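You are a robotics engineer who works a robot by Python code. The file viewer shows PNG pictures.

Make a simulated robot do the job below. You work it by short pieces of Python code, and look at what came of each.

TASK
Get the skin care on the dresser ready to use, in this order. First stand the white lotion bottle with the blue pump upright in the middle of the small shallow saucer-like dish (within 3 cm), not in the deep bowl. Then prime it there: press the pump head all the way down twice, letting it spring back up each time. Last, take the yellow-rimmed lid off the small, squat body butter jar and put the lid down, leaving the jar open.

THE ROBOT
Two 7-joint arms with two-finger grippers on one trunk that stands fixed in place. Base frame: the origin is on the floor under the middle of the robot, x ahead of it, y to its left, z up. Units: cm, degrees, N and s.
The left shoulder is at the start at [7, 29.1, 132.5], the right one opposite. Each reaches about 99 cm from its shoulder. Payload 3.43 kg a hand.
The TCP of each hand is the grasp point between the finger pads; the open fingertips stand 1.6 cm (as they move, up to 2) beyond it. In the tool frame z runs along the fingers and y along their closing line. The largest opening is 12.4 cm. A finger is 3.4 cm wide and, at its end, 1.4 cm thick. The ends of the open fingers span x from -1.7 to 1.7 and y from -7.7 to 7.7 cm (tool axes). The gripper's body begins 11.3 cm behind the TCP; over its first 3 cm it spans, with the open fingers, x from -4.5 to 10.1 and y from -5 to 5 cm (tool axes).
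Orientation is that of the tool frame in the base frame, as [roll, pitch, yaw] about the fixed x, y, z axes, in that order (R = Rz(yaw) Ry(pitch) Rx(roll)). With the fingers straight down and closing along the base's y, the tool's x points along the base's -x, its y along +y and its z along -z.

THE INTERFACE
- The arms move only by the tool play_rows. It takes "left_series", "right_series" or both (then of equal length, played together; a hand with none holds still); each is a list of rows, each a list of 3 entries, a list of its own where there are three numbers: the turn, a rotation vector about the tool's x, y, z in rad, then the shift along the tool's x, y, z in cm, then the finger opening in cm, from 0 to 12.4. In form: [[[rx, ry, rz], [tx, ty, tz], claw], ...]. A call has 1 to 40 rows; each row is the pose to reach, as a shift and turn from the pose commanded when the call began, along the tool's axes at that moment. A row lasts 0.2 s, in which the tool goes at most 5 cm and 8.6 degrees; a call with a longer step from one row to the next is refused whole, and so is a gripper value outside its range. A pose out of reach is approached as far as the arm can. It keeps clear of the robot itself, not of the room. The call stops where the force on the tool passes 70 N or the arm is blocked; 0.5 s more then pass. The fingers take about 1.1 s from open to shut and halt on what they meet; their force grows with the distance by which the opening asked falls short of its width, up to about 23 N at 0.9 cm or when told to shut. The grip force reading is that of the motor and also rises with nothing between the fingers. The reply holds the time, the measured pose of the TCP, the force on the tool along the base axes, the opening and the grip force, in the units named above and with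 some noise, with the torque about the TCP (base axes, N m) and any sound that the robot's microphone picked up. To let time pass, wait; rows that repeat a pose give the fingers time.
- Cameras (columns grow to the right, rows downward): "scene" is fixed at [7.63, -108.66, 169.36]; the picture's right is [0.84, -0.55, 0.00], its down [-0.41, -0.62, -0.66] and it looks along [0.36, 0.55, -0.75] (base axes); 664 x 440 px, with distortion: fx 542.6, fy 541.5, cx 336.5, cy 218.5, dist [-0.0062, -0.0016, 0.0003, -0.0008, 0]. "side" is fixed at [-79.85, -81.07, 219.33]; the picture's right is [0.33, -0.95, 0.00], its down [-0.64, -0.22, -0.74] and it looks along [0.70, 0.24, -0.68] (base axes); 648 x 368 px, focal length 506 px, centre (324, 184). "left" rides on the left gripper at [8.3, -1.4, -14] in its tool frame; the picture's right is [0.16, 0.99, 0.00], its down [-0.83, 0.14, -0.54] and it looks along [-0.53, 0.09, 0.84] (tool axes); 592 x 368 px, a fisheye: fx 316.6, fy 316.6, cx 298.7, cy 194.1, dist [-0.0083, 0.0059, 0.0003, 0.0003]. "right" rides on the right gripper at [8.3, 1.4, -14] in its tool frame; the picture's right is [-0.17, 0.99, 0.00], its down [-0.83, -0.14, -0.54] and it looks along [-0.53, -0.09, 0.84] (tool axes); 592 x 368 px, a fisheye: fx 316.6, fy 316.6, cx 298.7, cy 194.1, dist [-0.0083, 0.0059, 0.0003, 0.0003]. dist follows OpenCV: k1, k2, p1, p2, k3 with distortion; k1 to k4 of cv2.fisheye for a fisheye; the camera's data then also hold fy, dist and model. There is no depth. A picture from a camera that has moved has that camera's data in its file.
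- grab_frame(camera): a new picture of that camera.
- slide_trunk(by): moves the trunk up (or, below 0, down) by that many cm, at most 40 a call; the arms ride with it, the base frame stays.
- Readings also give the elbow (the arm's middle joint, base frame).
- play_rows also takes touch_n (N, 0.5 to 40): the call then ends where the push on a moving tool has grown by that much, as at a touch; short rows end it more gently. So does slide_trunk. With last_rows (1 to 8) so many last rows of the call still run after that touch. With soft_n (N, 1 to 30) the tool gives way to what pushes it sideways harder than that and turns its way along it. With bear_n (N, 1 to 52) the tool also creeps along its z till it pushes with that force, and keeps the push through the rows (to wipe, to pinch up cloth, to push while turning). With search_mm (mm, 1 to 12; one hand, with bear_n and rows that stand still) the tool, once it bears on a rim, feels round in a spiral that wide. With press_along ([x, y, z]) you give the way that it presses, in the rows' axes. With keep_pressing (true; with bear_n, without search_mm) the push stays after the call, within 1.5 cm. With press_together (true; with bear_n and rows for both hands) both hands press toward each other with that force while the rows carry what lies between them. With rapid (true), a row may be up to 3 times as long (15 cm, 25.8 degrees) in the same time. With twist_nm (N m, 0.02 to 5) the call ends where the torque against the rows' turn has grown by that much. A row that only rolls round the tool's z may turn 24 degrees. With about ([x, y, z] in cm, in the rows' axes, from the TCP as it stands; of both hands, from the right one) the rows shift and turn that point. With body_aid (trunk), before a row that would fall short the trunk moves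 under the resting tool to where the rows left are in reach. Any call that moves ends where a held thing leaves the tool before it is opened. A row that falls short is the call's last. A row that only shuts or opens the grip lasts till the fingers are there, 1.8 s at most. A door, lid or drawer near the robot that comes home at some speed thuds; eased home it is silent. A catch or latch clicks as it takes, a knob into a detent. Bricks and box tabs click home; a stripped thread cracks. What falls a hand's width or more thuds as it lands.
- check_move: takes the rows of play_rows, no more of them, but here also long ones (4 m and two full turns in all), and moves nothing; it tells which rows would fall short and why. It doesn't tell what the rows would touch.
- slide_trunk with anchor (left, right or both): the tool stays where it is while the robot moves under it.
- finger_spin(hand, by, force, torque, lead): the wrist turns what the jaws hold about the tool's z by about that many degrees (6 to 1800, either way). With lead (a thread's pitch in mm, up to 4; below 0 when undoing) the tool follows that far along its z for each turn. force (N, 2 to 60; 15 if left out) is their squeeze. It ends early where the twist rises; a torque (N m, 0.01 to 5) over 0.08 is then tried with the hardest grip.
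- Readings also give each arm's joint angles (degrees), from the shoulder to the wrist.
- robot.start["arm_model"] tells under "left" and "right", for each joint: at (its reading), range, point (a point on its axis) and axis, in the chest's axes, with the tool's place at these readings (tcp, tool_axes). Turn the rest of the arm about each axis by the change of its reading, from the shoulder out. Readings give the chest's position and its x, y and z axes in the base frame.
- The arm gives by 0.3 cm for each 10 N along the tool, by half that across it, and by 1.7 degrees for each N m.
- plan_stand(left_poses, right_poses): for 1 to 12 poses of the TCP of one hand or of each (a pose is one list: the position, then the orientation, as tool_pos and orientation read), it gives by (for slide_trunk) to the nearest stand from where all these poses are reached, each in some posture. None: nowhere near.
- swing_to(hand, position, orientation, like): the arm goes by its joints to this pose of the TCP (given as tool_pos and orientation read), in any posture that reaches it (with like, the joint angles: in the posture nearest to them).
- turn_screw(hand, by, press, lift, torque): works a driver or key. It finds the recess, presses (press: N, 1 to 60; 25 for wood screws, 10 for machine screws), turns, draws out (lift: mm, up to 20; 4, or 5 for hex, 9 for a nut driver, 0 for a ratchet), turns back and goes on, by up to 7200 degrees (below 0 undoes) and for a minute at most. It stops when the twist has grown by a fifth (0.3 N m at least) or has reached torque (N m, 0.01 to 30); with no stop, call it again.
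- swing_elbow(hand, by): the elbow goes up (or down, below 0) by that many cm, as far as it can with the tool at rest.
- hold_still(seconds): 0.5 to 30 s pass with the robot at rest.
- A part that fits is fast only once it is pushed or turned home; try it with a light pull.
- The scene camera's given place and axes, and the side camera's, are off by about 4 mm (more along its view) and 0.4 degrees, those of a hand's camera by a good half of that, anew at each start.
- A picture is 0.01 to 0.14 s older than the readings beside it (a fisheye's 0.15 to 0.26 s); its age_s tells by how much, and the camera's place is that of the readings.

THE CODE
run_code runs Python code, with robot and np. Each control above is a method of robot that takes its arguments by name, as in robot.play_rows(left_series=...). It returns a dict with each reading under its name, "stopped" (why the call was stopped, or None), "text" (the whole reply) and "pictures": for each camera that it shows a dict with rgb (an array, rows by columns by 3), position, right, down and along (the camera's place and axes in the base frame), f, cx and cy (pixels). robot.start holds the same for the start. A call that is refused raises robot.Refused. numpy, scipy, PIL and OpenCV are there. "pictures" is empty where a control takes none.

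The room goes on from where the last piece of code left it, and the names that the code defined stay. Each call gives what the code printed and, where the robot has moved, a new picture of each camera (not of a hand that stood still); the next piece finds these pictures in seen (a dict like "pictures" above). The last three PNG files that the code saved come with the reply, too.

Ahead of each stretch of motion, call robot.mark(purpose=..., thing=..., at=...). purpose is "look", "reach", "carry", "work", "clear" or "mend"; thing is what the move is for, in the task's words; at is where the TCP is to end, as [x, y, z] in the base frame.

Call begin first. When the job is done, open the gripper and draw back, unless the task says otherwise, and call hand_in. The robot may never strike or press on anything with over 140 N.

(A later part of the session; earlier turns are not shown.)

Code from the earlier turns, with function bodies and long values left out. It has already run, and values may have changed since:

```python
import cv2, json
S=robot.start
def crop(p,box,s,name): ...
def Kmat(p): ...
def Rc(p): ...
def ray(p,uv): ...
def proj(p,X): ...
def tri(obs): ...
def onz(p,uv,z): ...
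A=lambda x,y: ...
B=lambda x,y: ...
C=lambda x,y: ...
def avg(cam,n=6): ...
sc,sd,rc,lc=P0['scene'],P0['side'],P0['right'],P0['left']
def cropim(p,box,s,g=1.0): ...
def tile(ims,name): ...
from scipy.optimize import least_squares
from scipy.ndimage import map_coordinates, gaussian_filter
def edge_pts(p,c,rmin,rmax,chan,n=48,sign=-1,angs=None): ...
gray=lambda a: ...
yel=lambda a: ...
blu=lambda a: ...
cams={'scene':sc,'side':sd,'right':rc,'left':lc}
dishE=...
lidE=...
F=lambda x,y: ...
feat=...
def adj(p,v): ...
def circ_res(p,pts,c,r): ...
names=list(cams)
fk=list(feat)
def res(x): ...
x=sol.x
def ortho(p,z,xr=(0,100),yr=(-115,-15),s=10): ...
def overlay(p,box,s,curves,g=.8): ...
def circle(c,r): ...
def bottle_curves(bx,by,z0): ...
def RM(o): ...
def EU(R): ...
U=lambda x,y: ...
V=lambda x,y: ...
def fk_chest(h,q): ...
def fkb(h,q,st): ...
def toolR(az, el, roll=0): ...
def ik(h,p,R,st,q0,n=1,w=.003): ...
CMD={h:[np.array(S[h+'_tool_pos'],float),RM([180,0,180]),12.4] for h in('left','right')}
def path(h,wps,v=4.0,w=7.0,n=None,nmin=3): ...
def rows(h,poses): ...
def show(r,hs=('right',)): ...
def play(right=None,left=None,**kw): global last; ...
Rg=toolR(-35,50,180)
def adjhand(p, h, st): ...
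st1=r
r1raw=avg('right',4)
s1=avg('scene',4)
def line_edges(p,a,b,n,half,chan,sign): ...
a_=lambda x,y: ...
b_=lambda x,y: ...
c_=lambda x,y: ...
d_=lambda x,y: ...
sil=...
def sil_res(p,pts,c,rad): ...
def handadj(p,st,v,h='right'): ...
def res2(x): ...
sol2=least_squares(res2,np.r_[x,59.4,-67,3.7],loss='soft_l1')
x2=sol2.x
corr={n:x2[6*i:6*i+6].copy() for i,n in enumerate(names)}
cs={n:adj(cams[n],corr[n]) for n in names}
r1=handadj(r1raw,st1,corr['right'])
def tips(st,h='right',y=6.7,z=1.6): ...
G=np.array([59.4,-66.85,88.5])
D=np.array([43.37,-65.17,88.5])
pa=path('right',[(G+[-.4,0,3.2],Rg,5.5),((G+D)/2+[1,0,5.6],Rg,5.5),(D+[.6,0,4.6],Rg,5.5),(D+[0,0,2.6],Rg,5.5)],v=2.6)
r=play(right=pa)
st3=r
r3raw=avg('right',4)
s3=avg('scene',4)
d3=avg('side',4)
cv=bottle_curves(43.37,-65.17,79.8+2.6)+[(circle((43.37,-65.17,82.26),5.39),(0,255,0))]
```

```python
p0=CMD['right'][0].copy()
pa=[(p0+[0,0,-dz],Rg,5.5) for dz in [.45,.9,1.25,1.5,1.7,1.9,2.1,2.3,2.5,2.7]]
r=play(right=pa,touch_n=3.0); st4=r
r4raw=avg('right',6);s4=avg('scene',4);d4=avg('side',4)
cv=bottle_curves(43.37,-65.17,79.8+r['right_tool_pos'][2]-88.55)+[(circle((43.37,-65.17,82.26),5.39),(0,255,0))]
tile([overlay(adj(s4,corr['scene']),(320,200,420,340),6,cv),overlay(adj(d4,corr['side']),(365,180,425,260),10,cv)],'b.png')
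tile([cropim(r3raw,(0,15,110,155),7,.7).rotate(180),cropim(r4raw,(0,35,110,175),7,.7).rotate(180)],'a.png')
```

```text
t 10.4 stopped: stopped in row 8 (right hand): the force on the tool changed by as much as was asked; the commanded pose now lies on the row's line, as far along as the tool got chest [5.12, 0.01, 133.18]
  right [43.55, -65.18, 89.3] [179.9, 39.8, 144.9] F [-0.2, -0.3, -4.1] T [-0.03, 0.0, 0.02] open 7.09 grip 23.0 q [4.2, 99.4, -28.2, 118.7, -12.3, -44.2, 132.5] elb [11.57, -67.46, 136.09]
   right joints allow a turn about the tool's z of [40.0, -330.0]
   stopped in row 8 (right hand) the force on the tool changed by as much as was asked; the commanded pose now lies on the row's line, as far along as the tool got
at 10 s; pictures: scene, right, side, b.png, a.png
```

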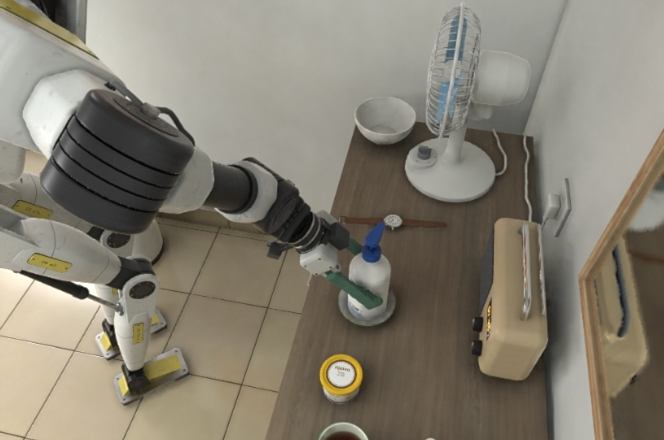

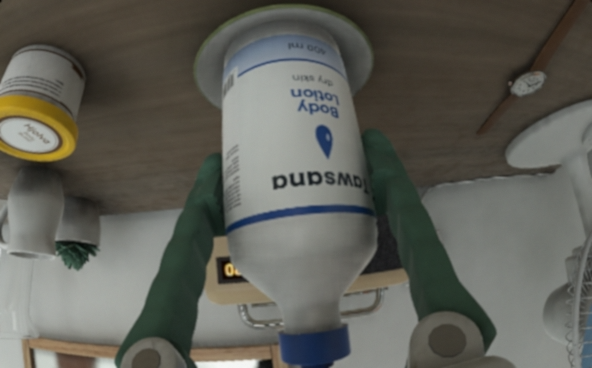

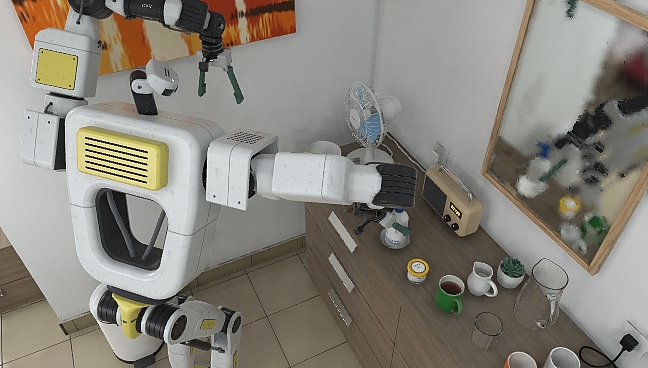

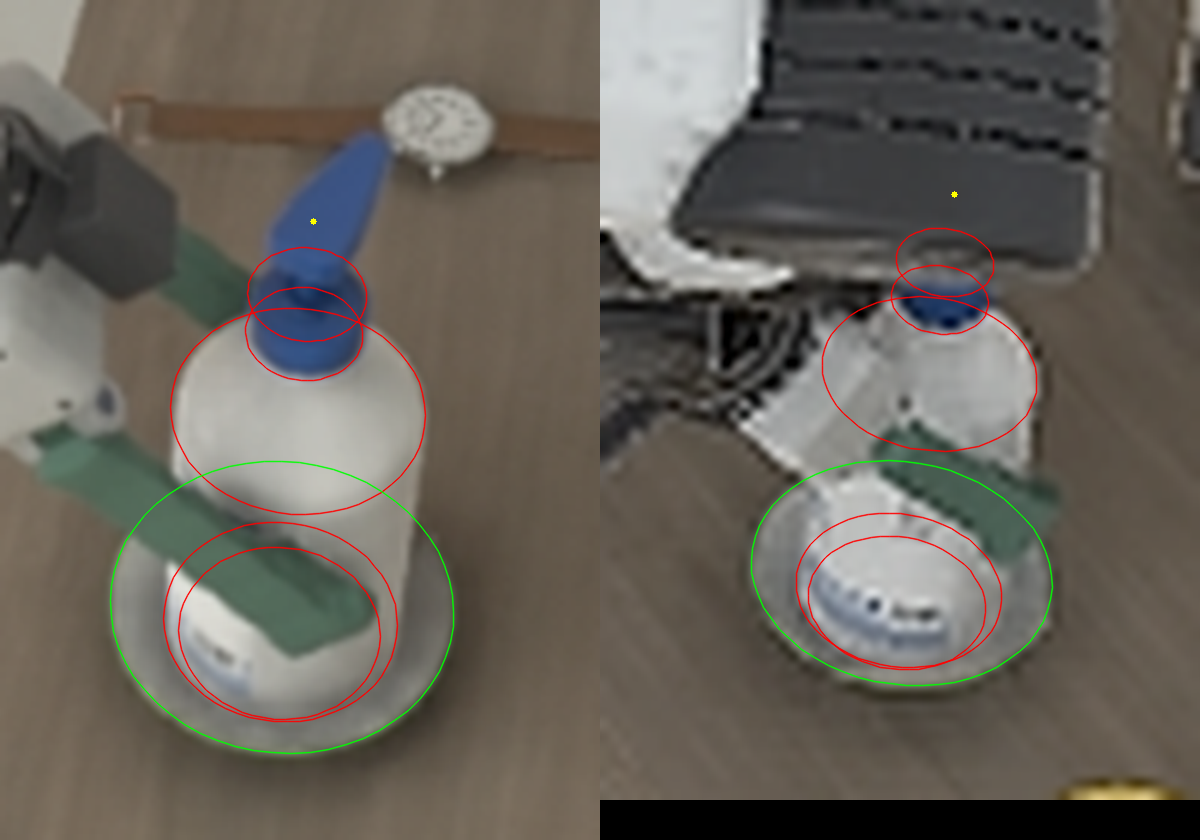

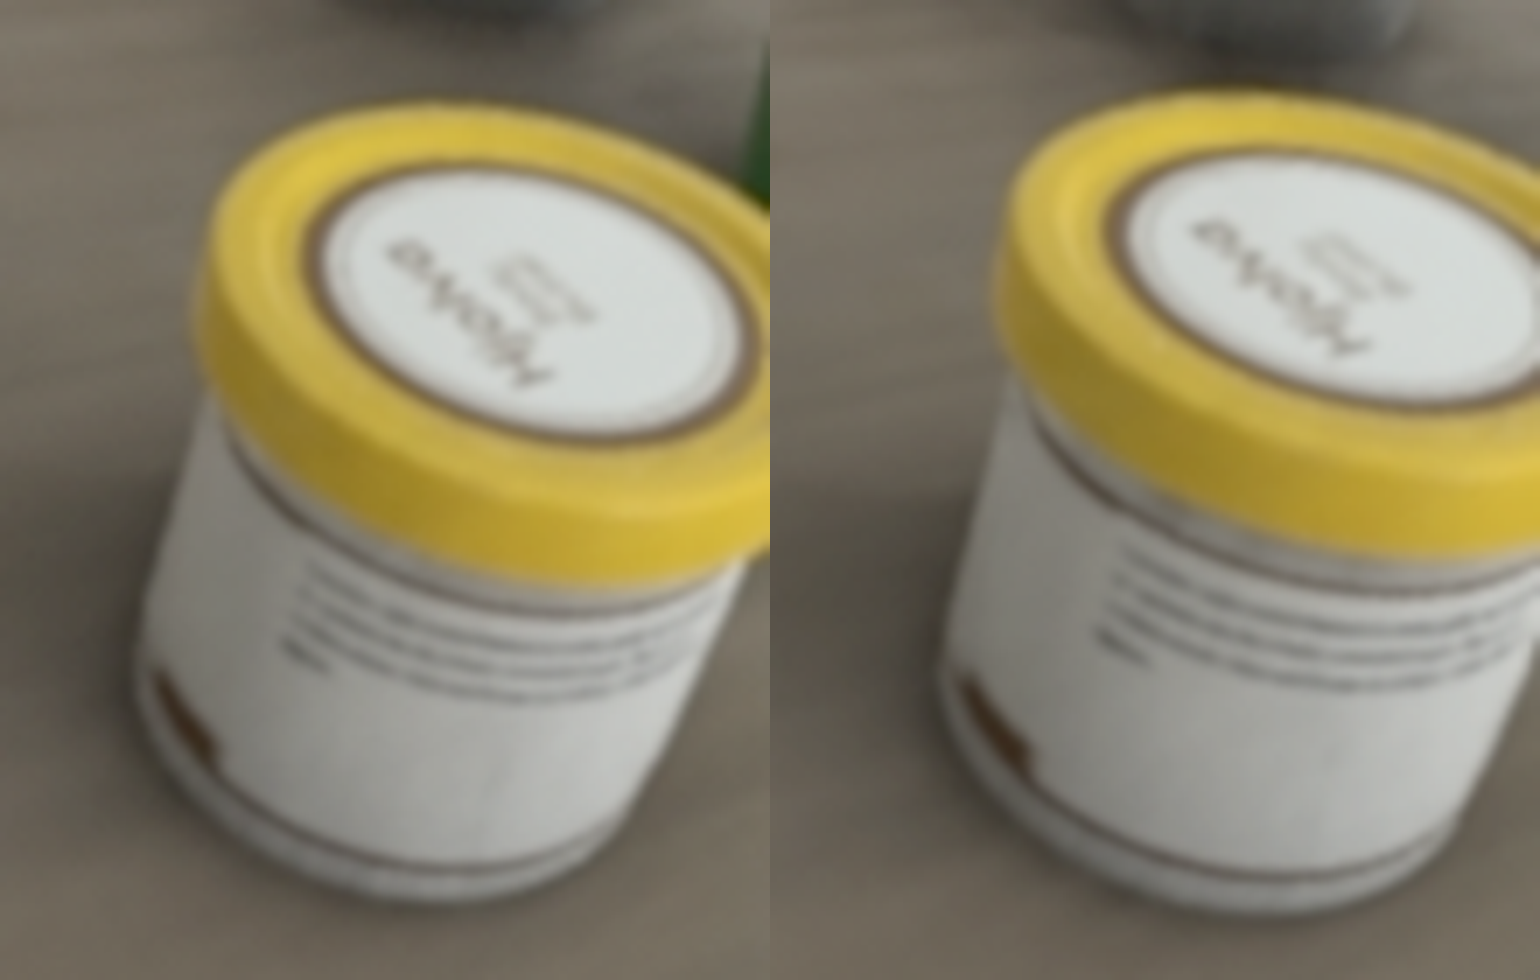

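```python
CMD['right']=[np.array([43.37,-65.17,89.27]),Rg,5.5]
p0=CMD['right'][0].copy()
r=play(right=[(p0+[0,0,-.09],Rg,5.5),(p0+[0,0,-.17],Rg,5.5)])
F_=r['right_contact_force']
if F_[2]>-2.0 and np.hypot(F_[0],F_[1])<2:
    robot.mark(purpose='clear',thing='white lotion bottle with the blue pump',at=list(CMD['right'][0]))
    p1=CMD['right'][0].copy()
    r=play(right=[(p1,Rg,9.8)])
s5=avg('scene',4);r5raw=avg('right',4);st5=r
cv=bottle_curves(43.37,-65.17,80.5)+[(circle((43.37,-65.17,82.26),5.39),(0,255,0))]
tile([overlay(adj(s5,corr['scene']),(320,200,420,340),6,cv),overlay(handadj(r5raw,r,corr['right']),(150,0,450,368),2,cv)],'b.png')
```

```text
t 10.9 stopped: None chest [5.09, 0.02, 133.18]
  right [43.38, -65.12, 89.28] [179.9, 39.8, 144.9] F [-0.4, -0.4, -2.1] T [0.01, 0.03, 0.02] open 7.09 grip 22.9 q [4.2, 99.1, -27.9, 118.6, -12.8, -44.4, 132.5] elb [11.34, -67.51, 135.37]
   right joints allow a turn about the tool's z of [40.0, -330.0]
at 11 s; pictures: scene, side, b.png
```

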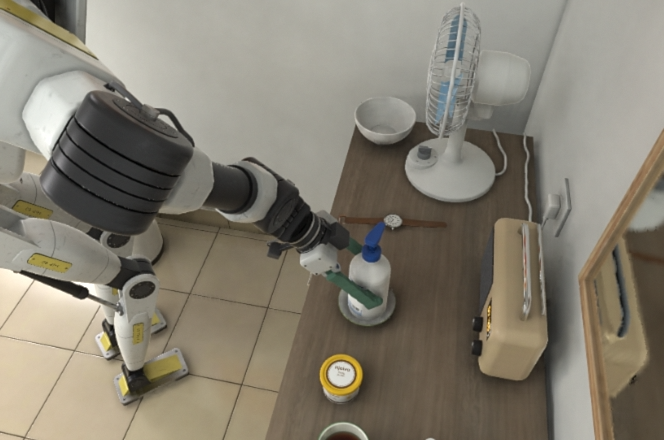

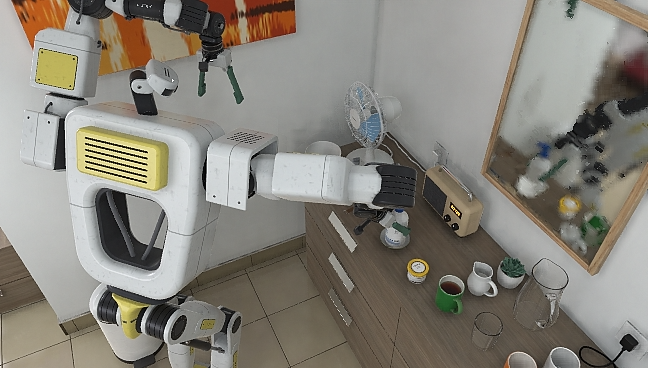

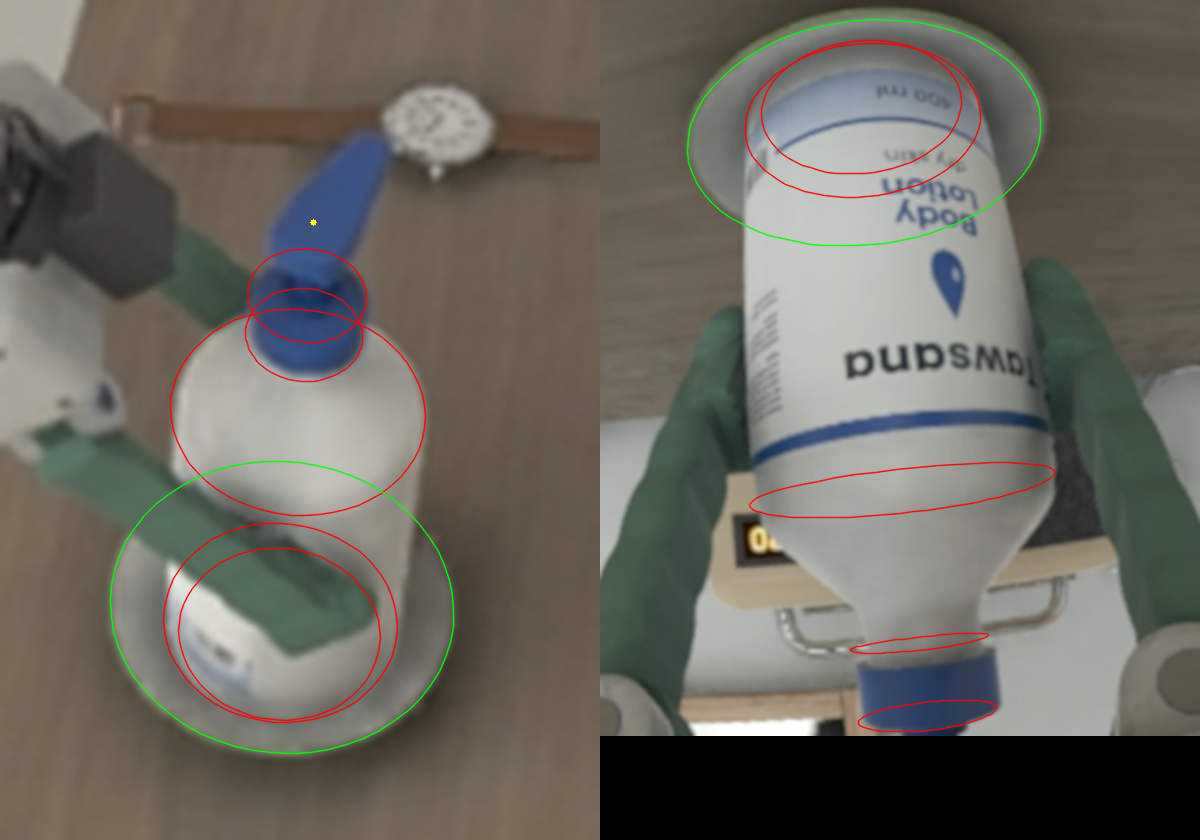

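```python
Bc=np.array([43.37,-65.17,0]);back=-np.array([np.cos(np.radians(-35)),np.sin(np.radians(-35)),0]);Z=lambda z:np.array([0,0,z])
p1=CMD['right'][0]+[0,0,-.05]
robot.mark(purpose='clear',thing='white lotion bottle with the blue pump',at=list(p1))
r=play(right=[(p1,Rg,10.5)])
s6=avg('scene',2)
dd=np.abs(s6['rgb'][215:260,355:390].astype(float)-s5['rgb'][215:260,355:390]).mean();print('pump picture change',dd)
if dd<9:
    Rp=toolR(-45,90,180)
    robot.mark(purpose='reach',thing='pump head',at=list(Bc+Z(104.6)))
    pa=path('right',[(Bc+4.5*back+Z(96),toolR(-36,56,180),10.5),(Bc+4.5*back+Z(103),toolR(-40,72,180),6),(Bc+1.5*back+Z(105.6),toolR(-44,86,180),0),(Bc+Z(104.6),Rp,0)],v=3.0,w=6)
    r=play(right=pa);st7=r
    s7=avg('scene',4);r7raw=avg('right',4);d7=avg('side',4)
    cv=bottle_curves(43.37,-65.17,80.5)+[(circle((43.37,-65.17,82.26),5.39),(0,255,0))]
    tile([overlay(adj(s7,corr['scene']),(320,170,420,340),5,cv),overlay(handadj(r7raw,r,corr['right']),(180,0,420,290),3,cv)],'b.png')
```

```text
t 11.9 stopped: None chest [5.09, 0.04, 133.18]
  right [43.47, -65.1, 89.11] [179.9, 39.8, 144.9] F [0.4, 0.0, -0.9] T [0.02, 0.02, 0.03] open 10.53 grip 0.0 q [4.1, 98.7, -27.9, 118.4, -12.6, -44.4, 132.0] elb [10.77, -67.34, 135.51]
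   right joints allow a turn about the tool's z of [40.0, -330.0]
pump picture change 1.9993650793650795
t 14.6 stopped: None chest [5.06, 0.05, 133.17]
  right [43.29, -65.13, 104.66] [179.9, -0.3, 135.1] F [-0.6, 0.2, 0.8] T [0.0, 0.02, 0.02] open 0.02 grip 21.4 q [0.9, 128.0, -11.4, 100.1, -44.6, 27.6, 161.3] elb [19.54, -59.63, 152.28]
   right joints allow a turn about the tool's z of [20.0, -350.0]
at 15 s; pictures: scene, right, side, b.png
```

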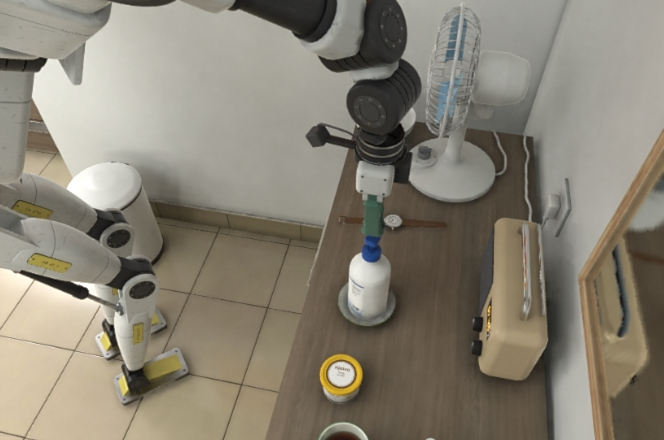

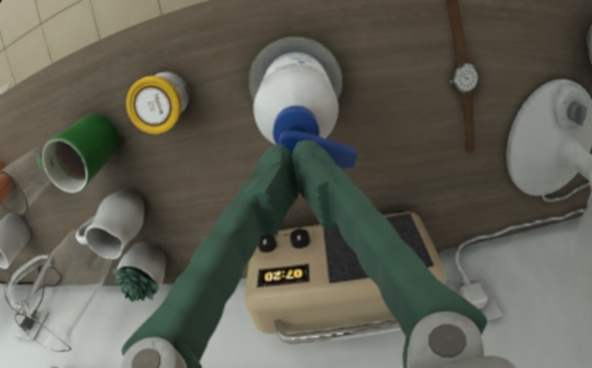

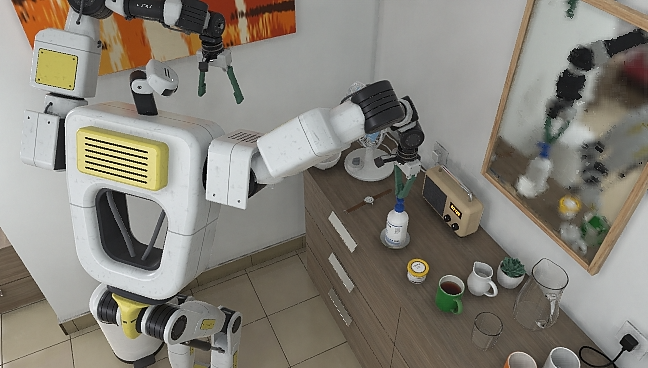

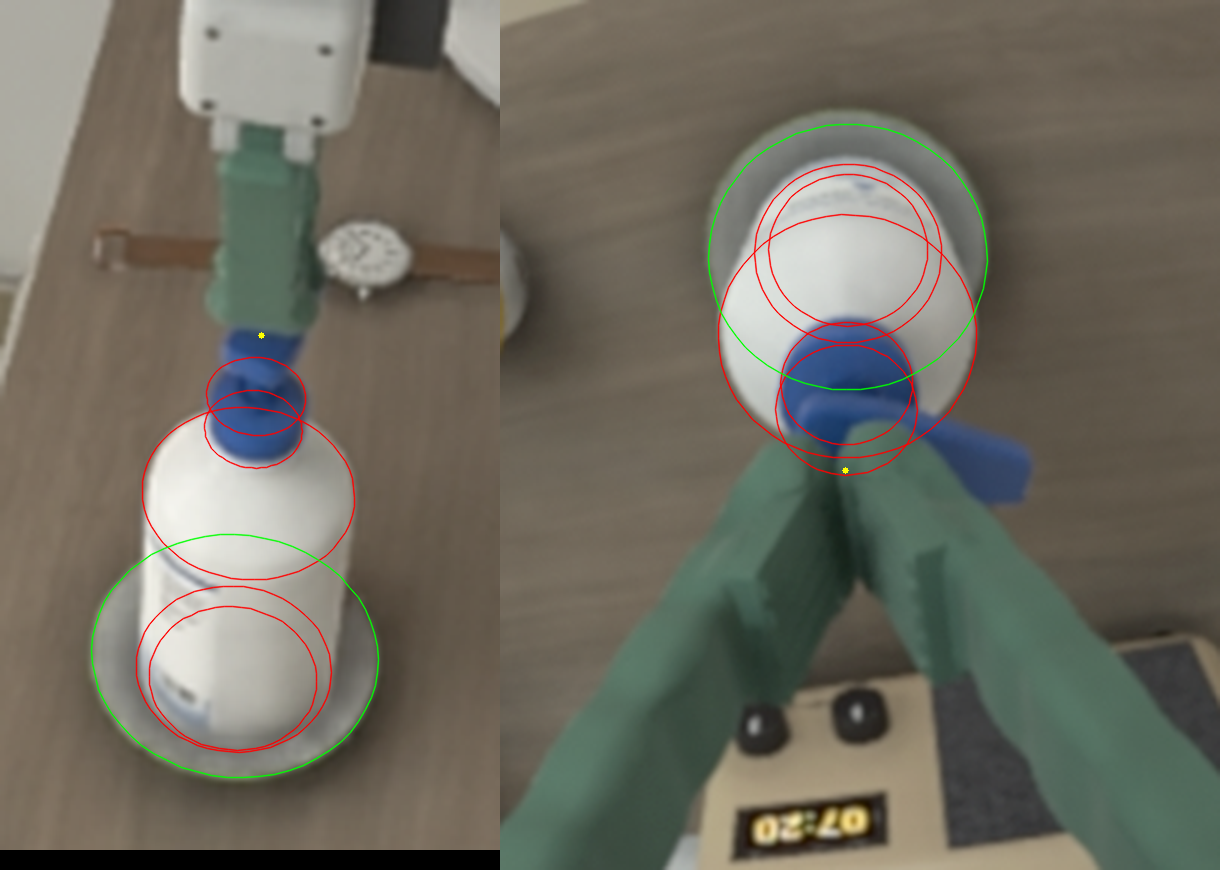

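```python
Pc=np.array([43.33,-65.05,0])
robot.mark(purpose='work',thing='pump head',at=list(Pc+Z(100.1)))
p0=CMD['right'][0].copy()
zs=np.linspace(104.6,100.1,11)[1:]
pa=[(np.r_[(p0+(Pc-p0)*min(1,(i+1)/3))[:2],z],Rp,0) for i,z in enumerate(zs)]
r=play(right=pa,touch_n=40);st8=r
s8=avg('scene',3);r8raw=avg('right',3);d8=avg('side',3)
tile([cropim(s7,(345,205,400,290),7,.7),cropim(s8,(345,205,400,290),7,.7),cropim(d7,(383,180,418,230),11,.7),cropim(d8,(383,180,418,230),11,.7)],'a.png')
tile([cropim(r7raw,(240,30,370,200),5,.7),cropim(r8raw,(240,30,370,200),5,.7)],'b.png')
```

```text
t 16.9 stopped: None chest [5.09, 0.31, 133.28]
  right [43.45, -65.0, 101.39] [-179.9, 0.3, 135.0] F [-2.0, -1.4, 27.0] T [-0.01, 0.11, 0.02] open 0.02 grip 17.4 q [-3.8, 125.7, -9.3, 99.6, -43.1, 23.7, 161.8] elb [20.74, -60.48, 150.0]
   right joints allow a turn about the tool's z of [20.0, -350.0]
at 17 s; pictures: scene, right, side, a.png, b.png
```

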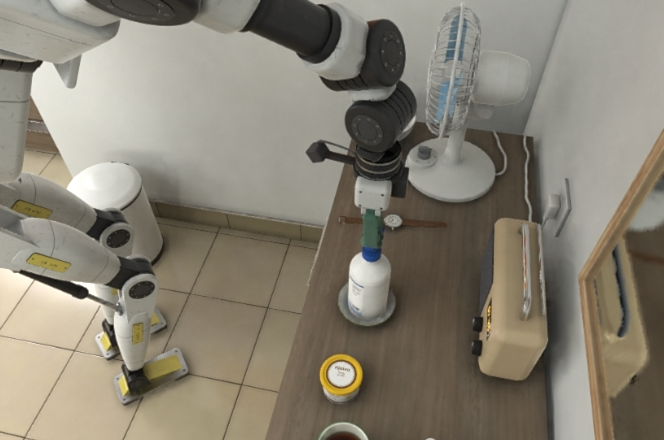

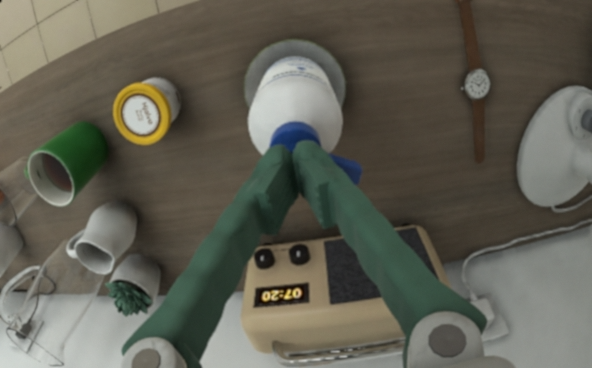

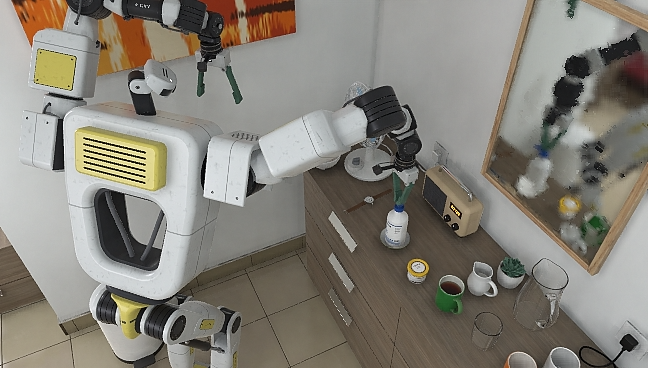

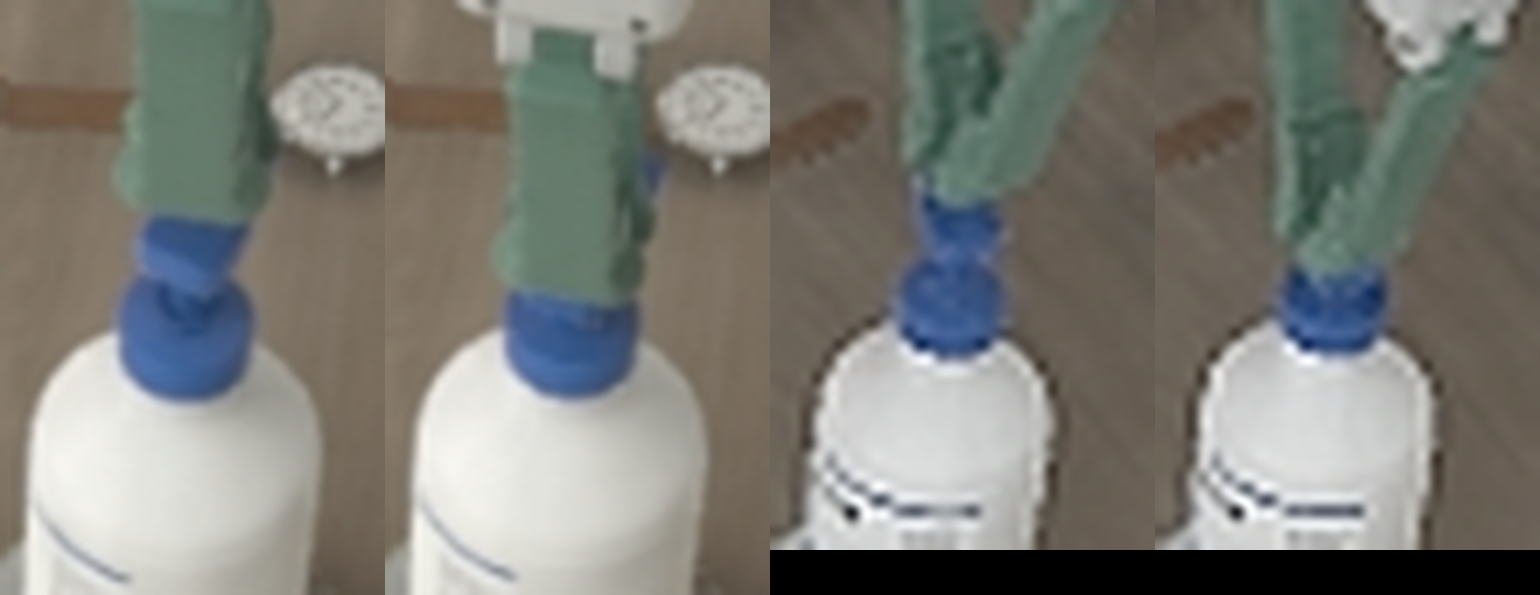

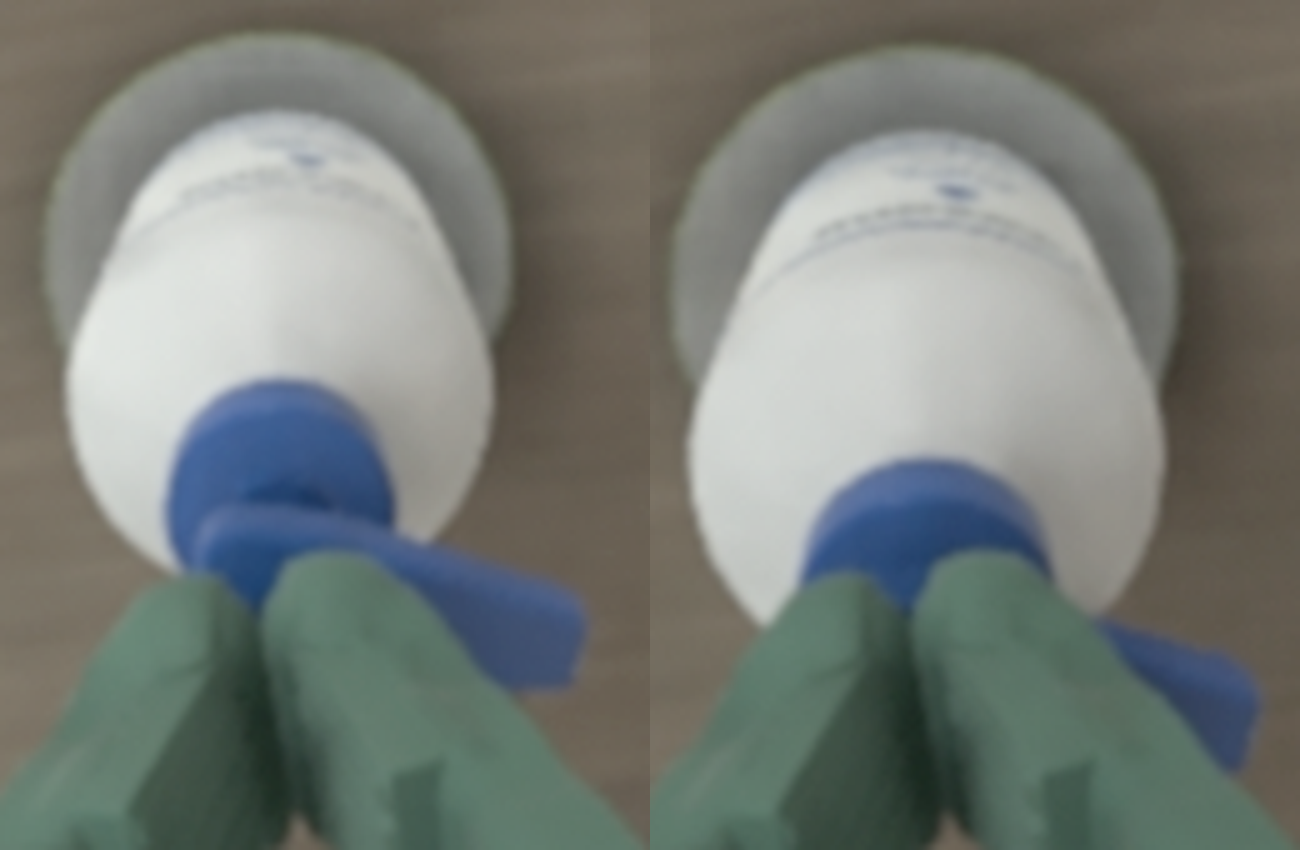

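```python
robot.mark(purpose='work',thing='pump head',at=list(Pc+Z(101.2)))
r=play(right=[(Pc+Z(99.82),Rp,0),(Pc+Z(99.55),Rp,0)]);st9=r
s9=avg('scene',3);r9raw=avg('right',3);d9=avg('side',3)
def shift(a,b,box):
    f=lambda p:cv2.GaussianBlur(p['rgb'][box[1]:box[3],box[0]:box[2]].mean(2).astype(np.float32),(0,0),.7)
    w=np.eye(2,3,dtype=np.float32);cv2.findTransformECC(f(a),f(b),w,cv2.MOTION_TRANSLATION,(3,200,1e-6),None,1);return w[:,2].round(2)
print('gripper body px shift',shift(s8,s9,(350,175,396,215)),'collar',shift(s8,s9,(355,252,388,275)),'px per cm',proj(cs['scene'],[Pc+Z(110),Pc+Z(111)]))
tile([cropim(s8,(345,205,400,290),7,.7),cropim(s9,(345,205,400,290),7,.7),cropim(d8,(383,180,418,230),11,.7),cropim(d9,(383,180,418,230),11,.7)],'a.png')
```

```text
t 17.6 stopped: None chest [4.8, 0.31, 133.22]
  right [43.55, -64.91, 101.42] [-179.9, 0.4, 135.0] F [-1.8, -2.6, 41.1] T [0.02, 0.16, 0.05] open 0.02 grip 17.1 q [-4.2, 125.7, -8.9, 99.3, -43.1, 23.7, 161.8] elb [20.3, -60.6, 150.17]
   right joints allow a turn about the tool's z of [20.0, -350.0]
gripper body px shift [ 0.2  -0.39] collar [ 0.33 -0.45] px per cm [[374.02483171 198.47531011]
 [374.39662927 193.86117119]]
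at 18 s; pictures: scene, side, a.png
```

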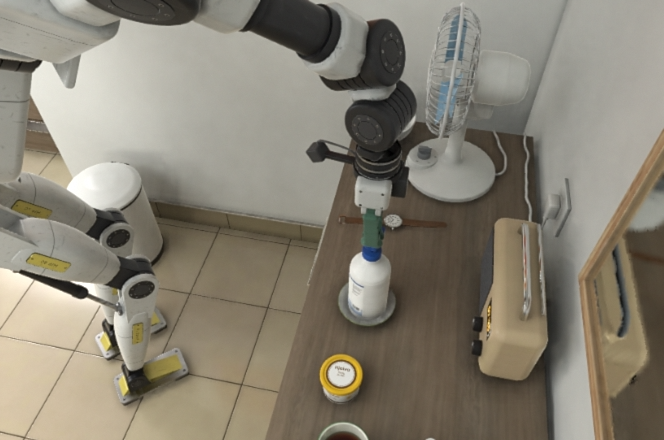

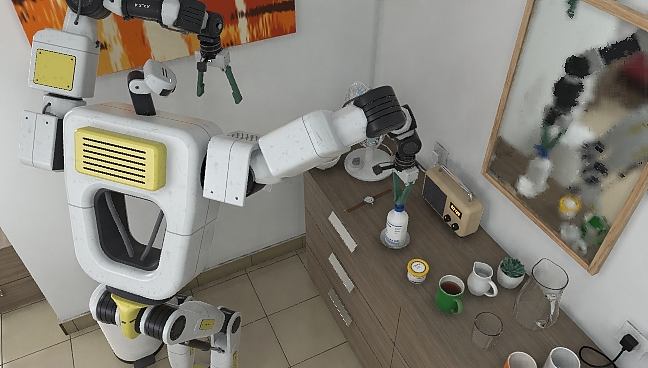

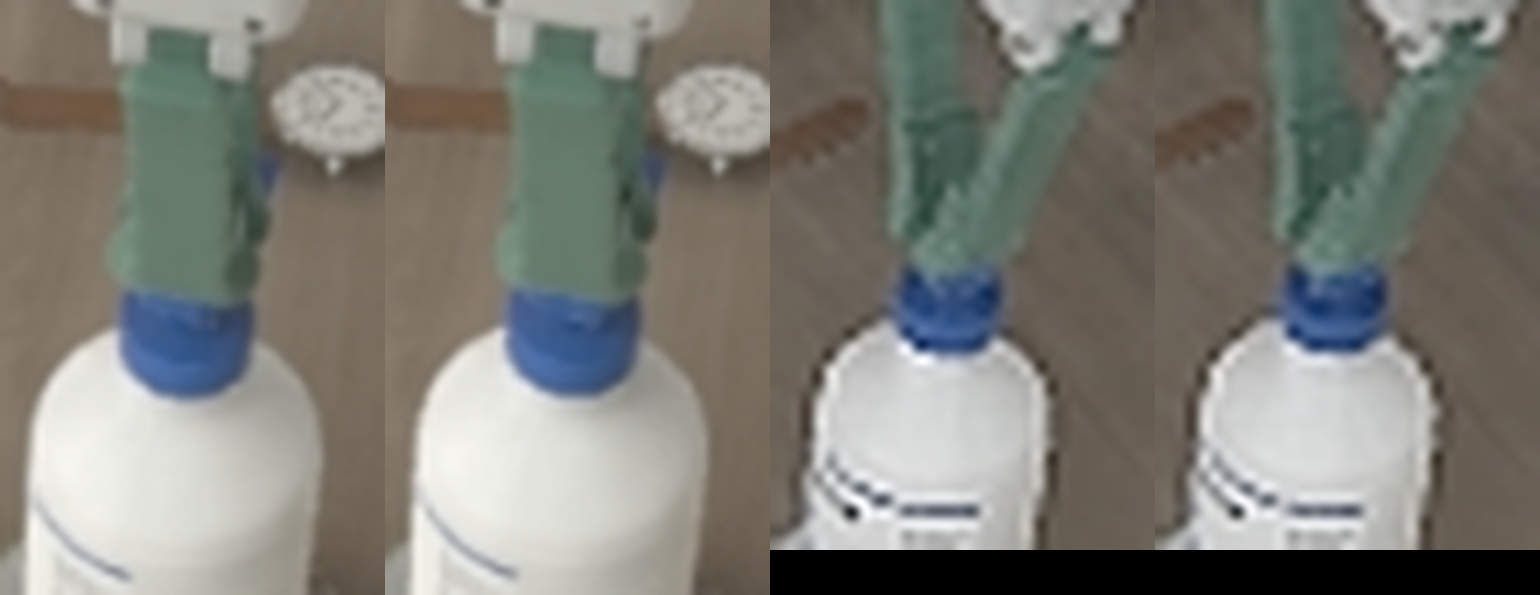

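```python
robot.mark(purpose='work',thing='pump head',at=list(Pc+Z(104.4)))
r=play(right=[(Pc+Z(z),Rp,0) for z in[100.2,101.0,101.9,102.8,103.7,104.4]]);st10=r
s10=avg('scene',3);r10raw=avg('right',3);d10=avg('side',3)
tile([cropim(s7,(345,205,400,290),7,.7),cropim(s10,(345,205,400,290),7,.7),cropim(d7,(383,180,418,230),11,.7),cropim(d10,(383,180,418,230),11,.7)],'a.png')
tile([cropim(r7raw,(240,30,370,200),5,.7),cropim(r10raw,(240,30,370,200),5,.7)],'b.png')
```

```text
t 19.2 stopped: None chest [5.09, -0.04, 133.33]
  right [43.39, -65.03, 104.52] [180.0, -0.1, 135.0] F [0.5, -0.7, -0.3] T [0.05, 0.0, -0.02] open 0.02 grip 22.1 q [0.8, 127.8, -11.3, 100.5, -44.7, 26.8, 161.5] elb [19.3, -59.75, 152.36]
   right joints allow a turn about the tool's z of [20.0, -350.0]
at 19 s; pictures: scene, right, left, side, a.png, b.png
```

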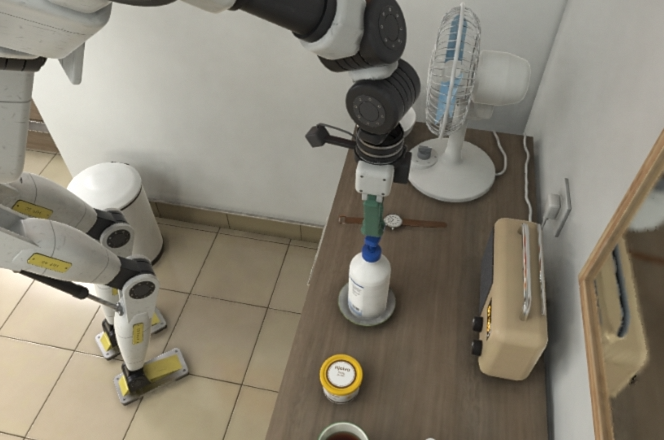

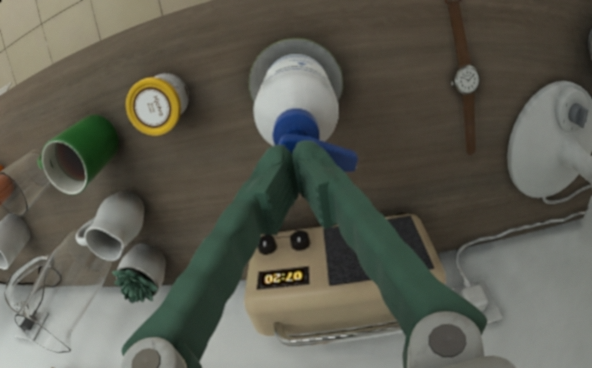

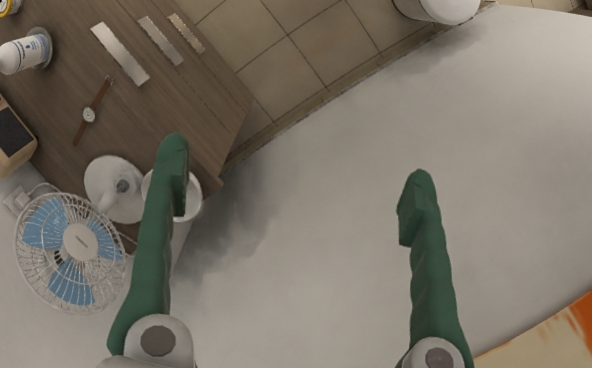

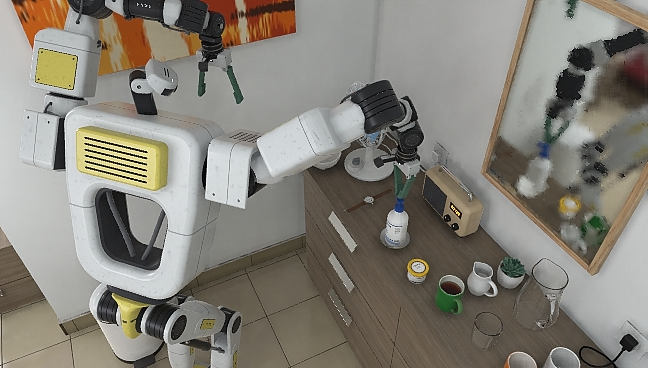

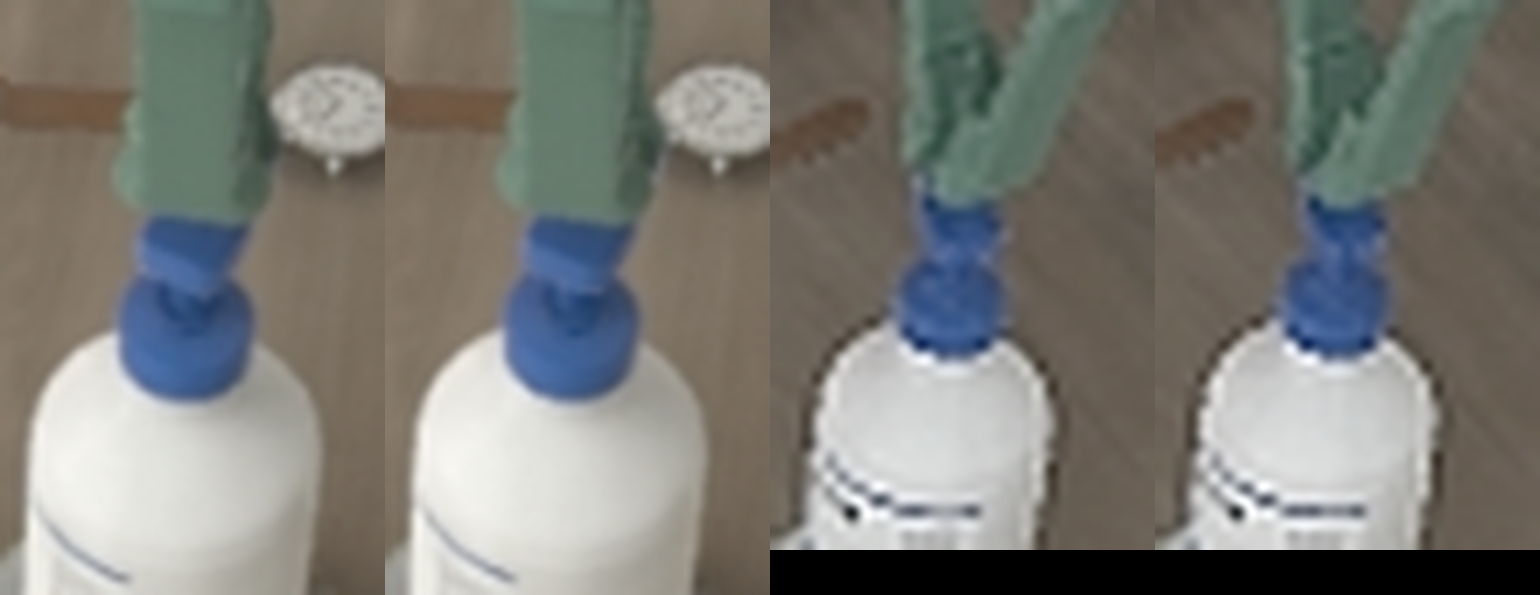

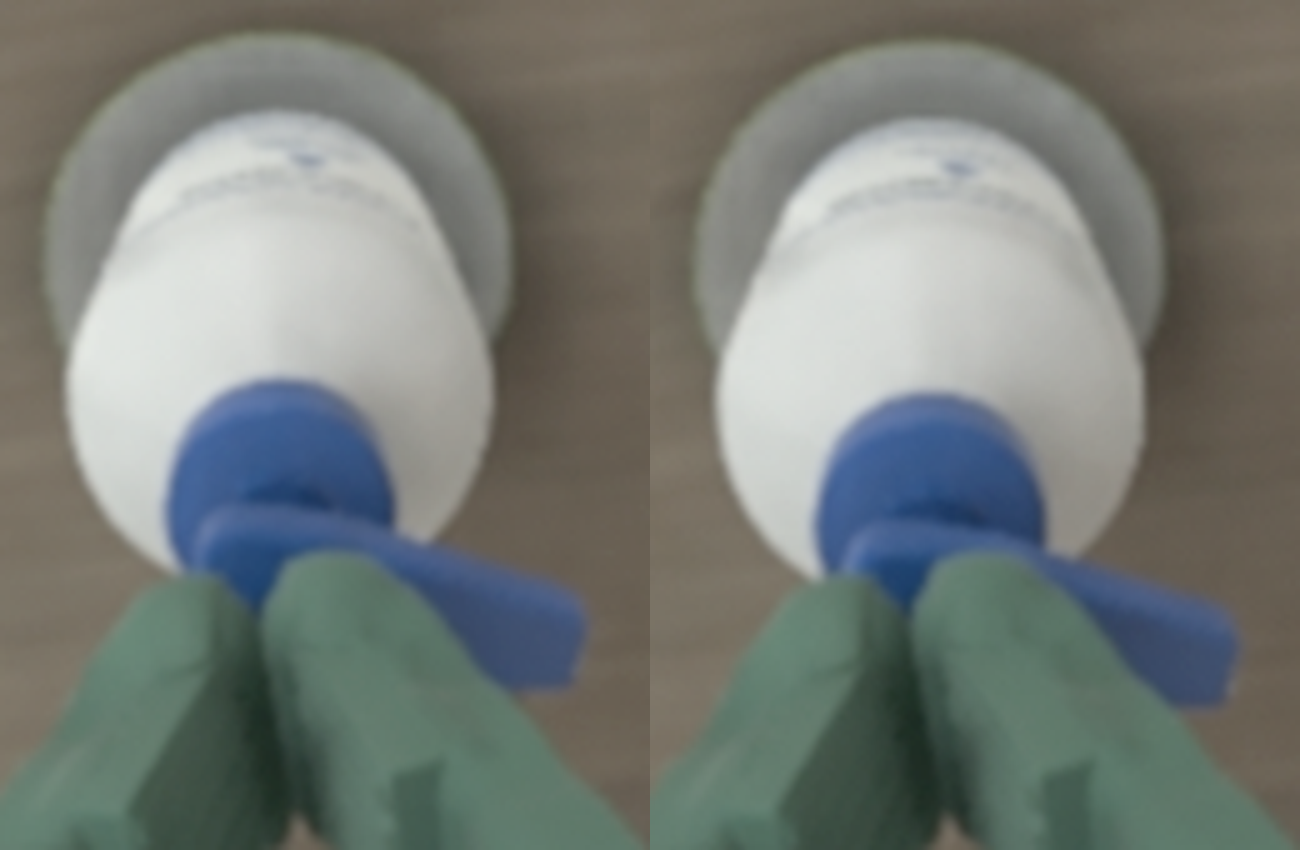

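```python
robot.mark(purpose='work',thing='pump head',at=list(Pc+Z(101.4)))
r=play(right=[(Pc+Z(z),Rp,0) for z in[103.8,103.1,102.5,101.9,101.3,100.7,100.2,99.85]]);st11=r
```

```text
t 20.9 stopped: None chest [4.88, 0.24, 133.28]
  right [43.63, -64.88, 101.55] [-179.6, 0.4, 134.9] F [-2.3, -1.9, 36.2] T [0.03, 0.23, -0.01] open 0.02 grip 16.6 q [-4.4, 125.7, -8.8, 99.3, -43.2, 23.7, 161.7] elb [20.63, -60.52, 149.96]
   right joints allow a turn about the tool's z of [20.0, -350.0]
at 21 s; pictures: scene, right, left, side
```

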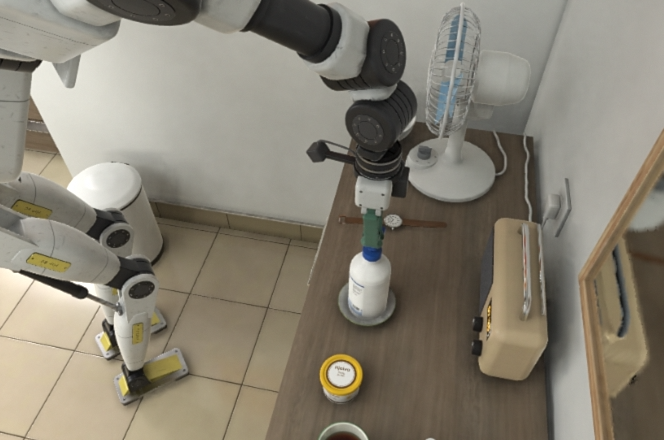

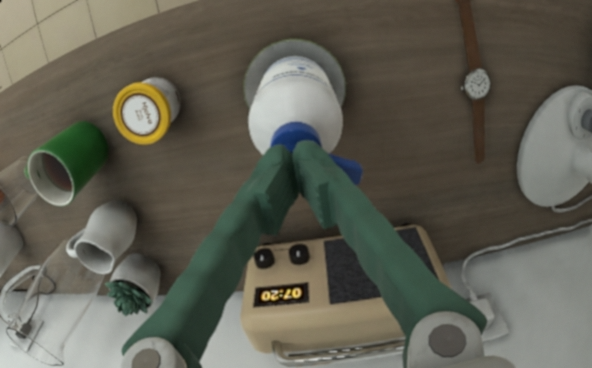

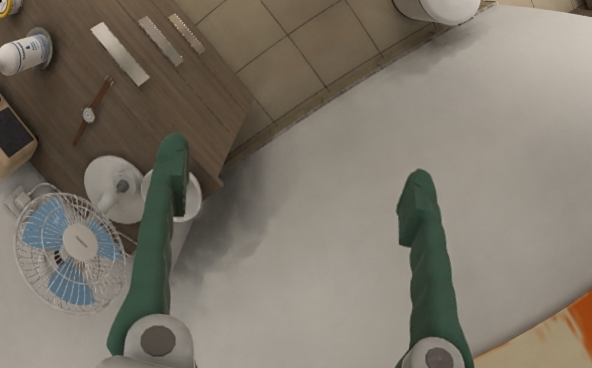

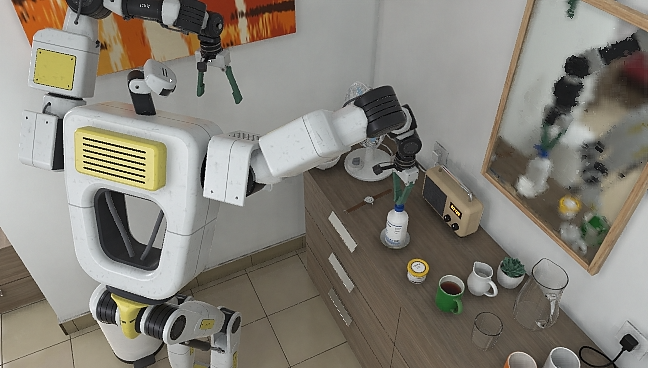

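```python
h7=handadj(r7raw,st7,corr['right']);h8=handadj(r8raw,st8,corr['right']);h3=handadj(r3raw,st3,corr['right']);h4=handadj(r4raw,st4,corr['right']);h10=handadj(r10raw,st10,corr['right'])
from scipy.spatial import ConvexHull
def hull_res(p,pts,c,r,h):
    uv=proj(p,np.r_[circle(c,r-.15),circle((c[0],c[1],c[2]-.15),r),circle((c[0],c[1],c[2]-h),r)]);H=ConvexHull(uv).equations
    return (pts@H[:,:2].T+H[:,2]).max(1)
def okp(p): return p[p[:,0]>3]
L=[(h7,edge_pts(h7,(153,103),22,36,yel)),(h8,edge_pts(h8,(142,114),24,38,yel)),(h10,edge_pts(h10,(152,106),22,36,yel)),
(h3,okp(edge_pts(h3,(37,105),26,52,yel,angs=np.radians(np.linspace(-135,135,36))))),(h4,okp(edge_pts(h4,(33,128),25,52,yel,angs=np.radians(np.linspace(-130,130,36))))),
(cs['scene'],lidE['scene']),(cs['side'],lidE['side'])]
for use in(L,L[:5]):
    s=least_squares(lambda v:np.concatenate([hull_res(p,e,v[:3],v[3],v[4]) for p,e in use]),[30.5,-75.9,85,3.6,1.1],loss='soft_l1');print(s.x.round(2),s.cost)
J=s.x
cv=[(circle(J[:3],J[3]),(255,0,0)),(circle(J[:3]-Z(J[4]),J[3]),(255,0,0)),(circle((J[0],J[1],79.9),3.2),(0,255,0))]
tile([overlay(h3,(0,15,110,155),5,cv),overlay(h7,(110,55,205,150),5,cv),overlay(cs['scene'],(312,348,372,408),7,cv)],'a.png')
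```

```text
[ 30.28 -75.81  85.12   3.48   0.98] 123.53081685812663
[ 30.23 -75.85  85.08   3.51   0.96] 99.04422792445189
at 21 s; pictures: a.png
```

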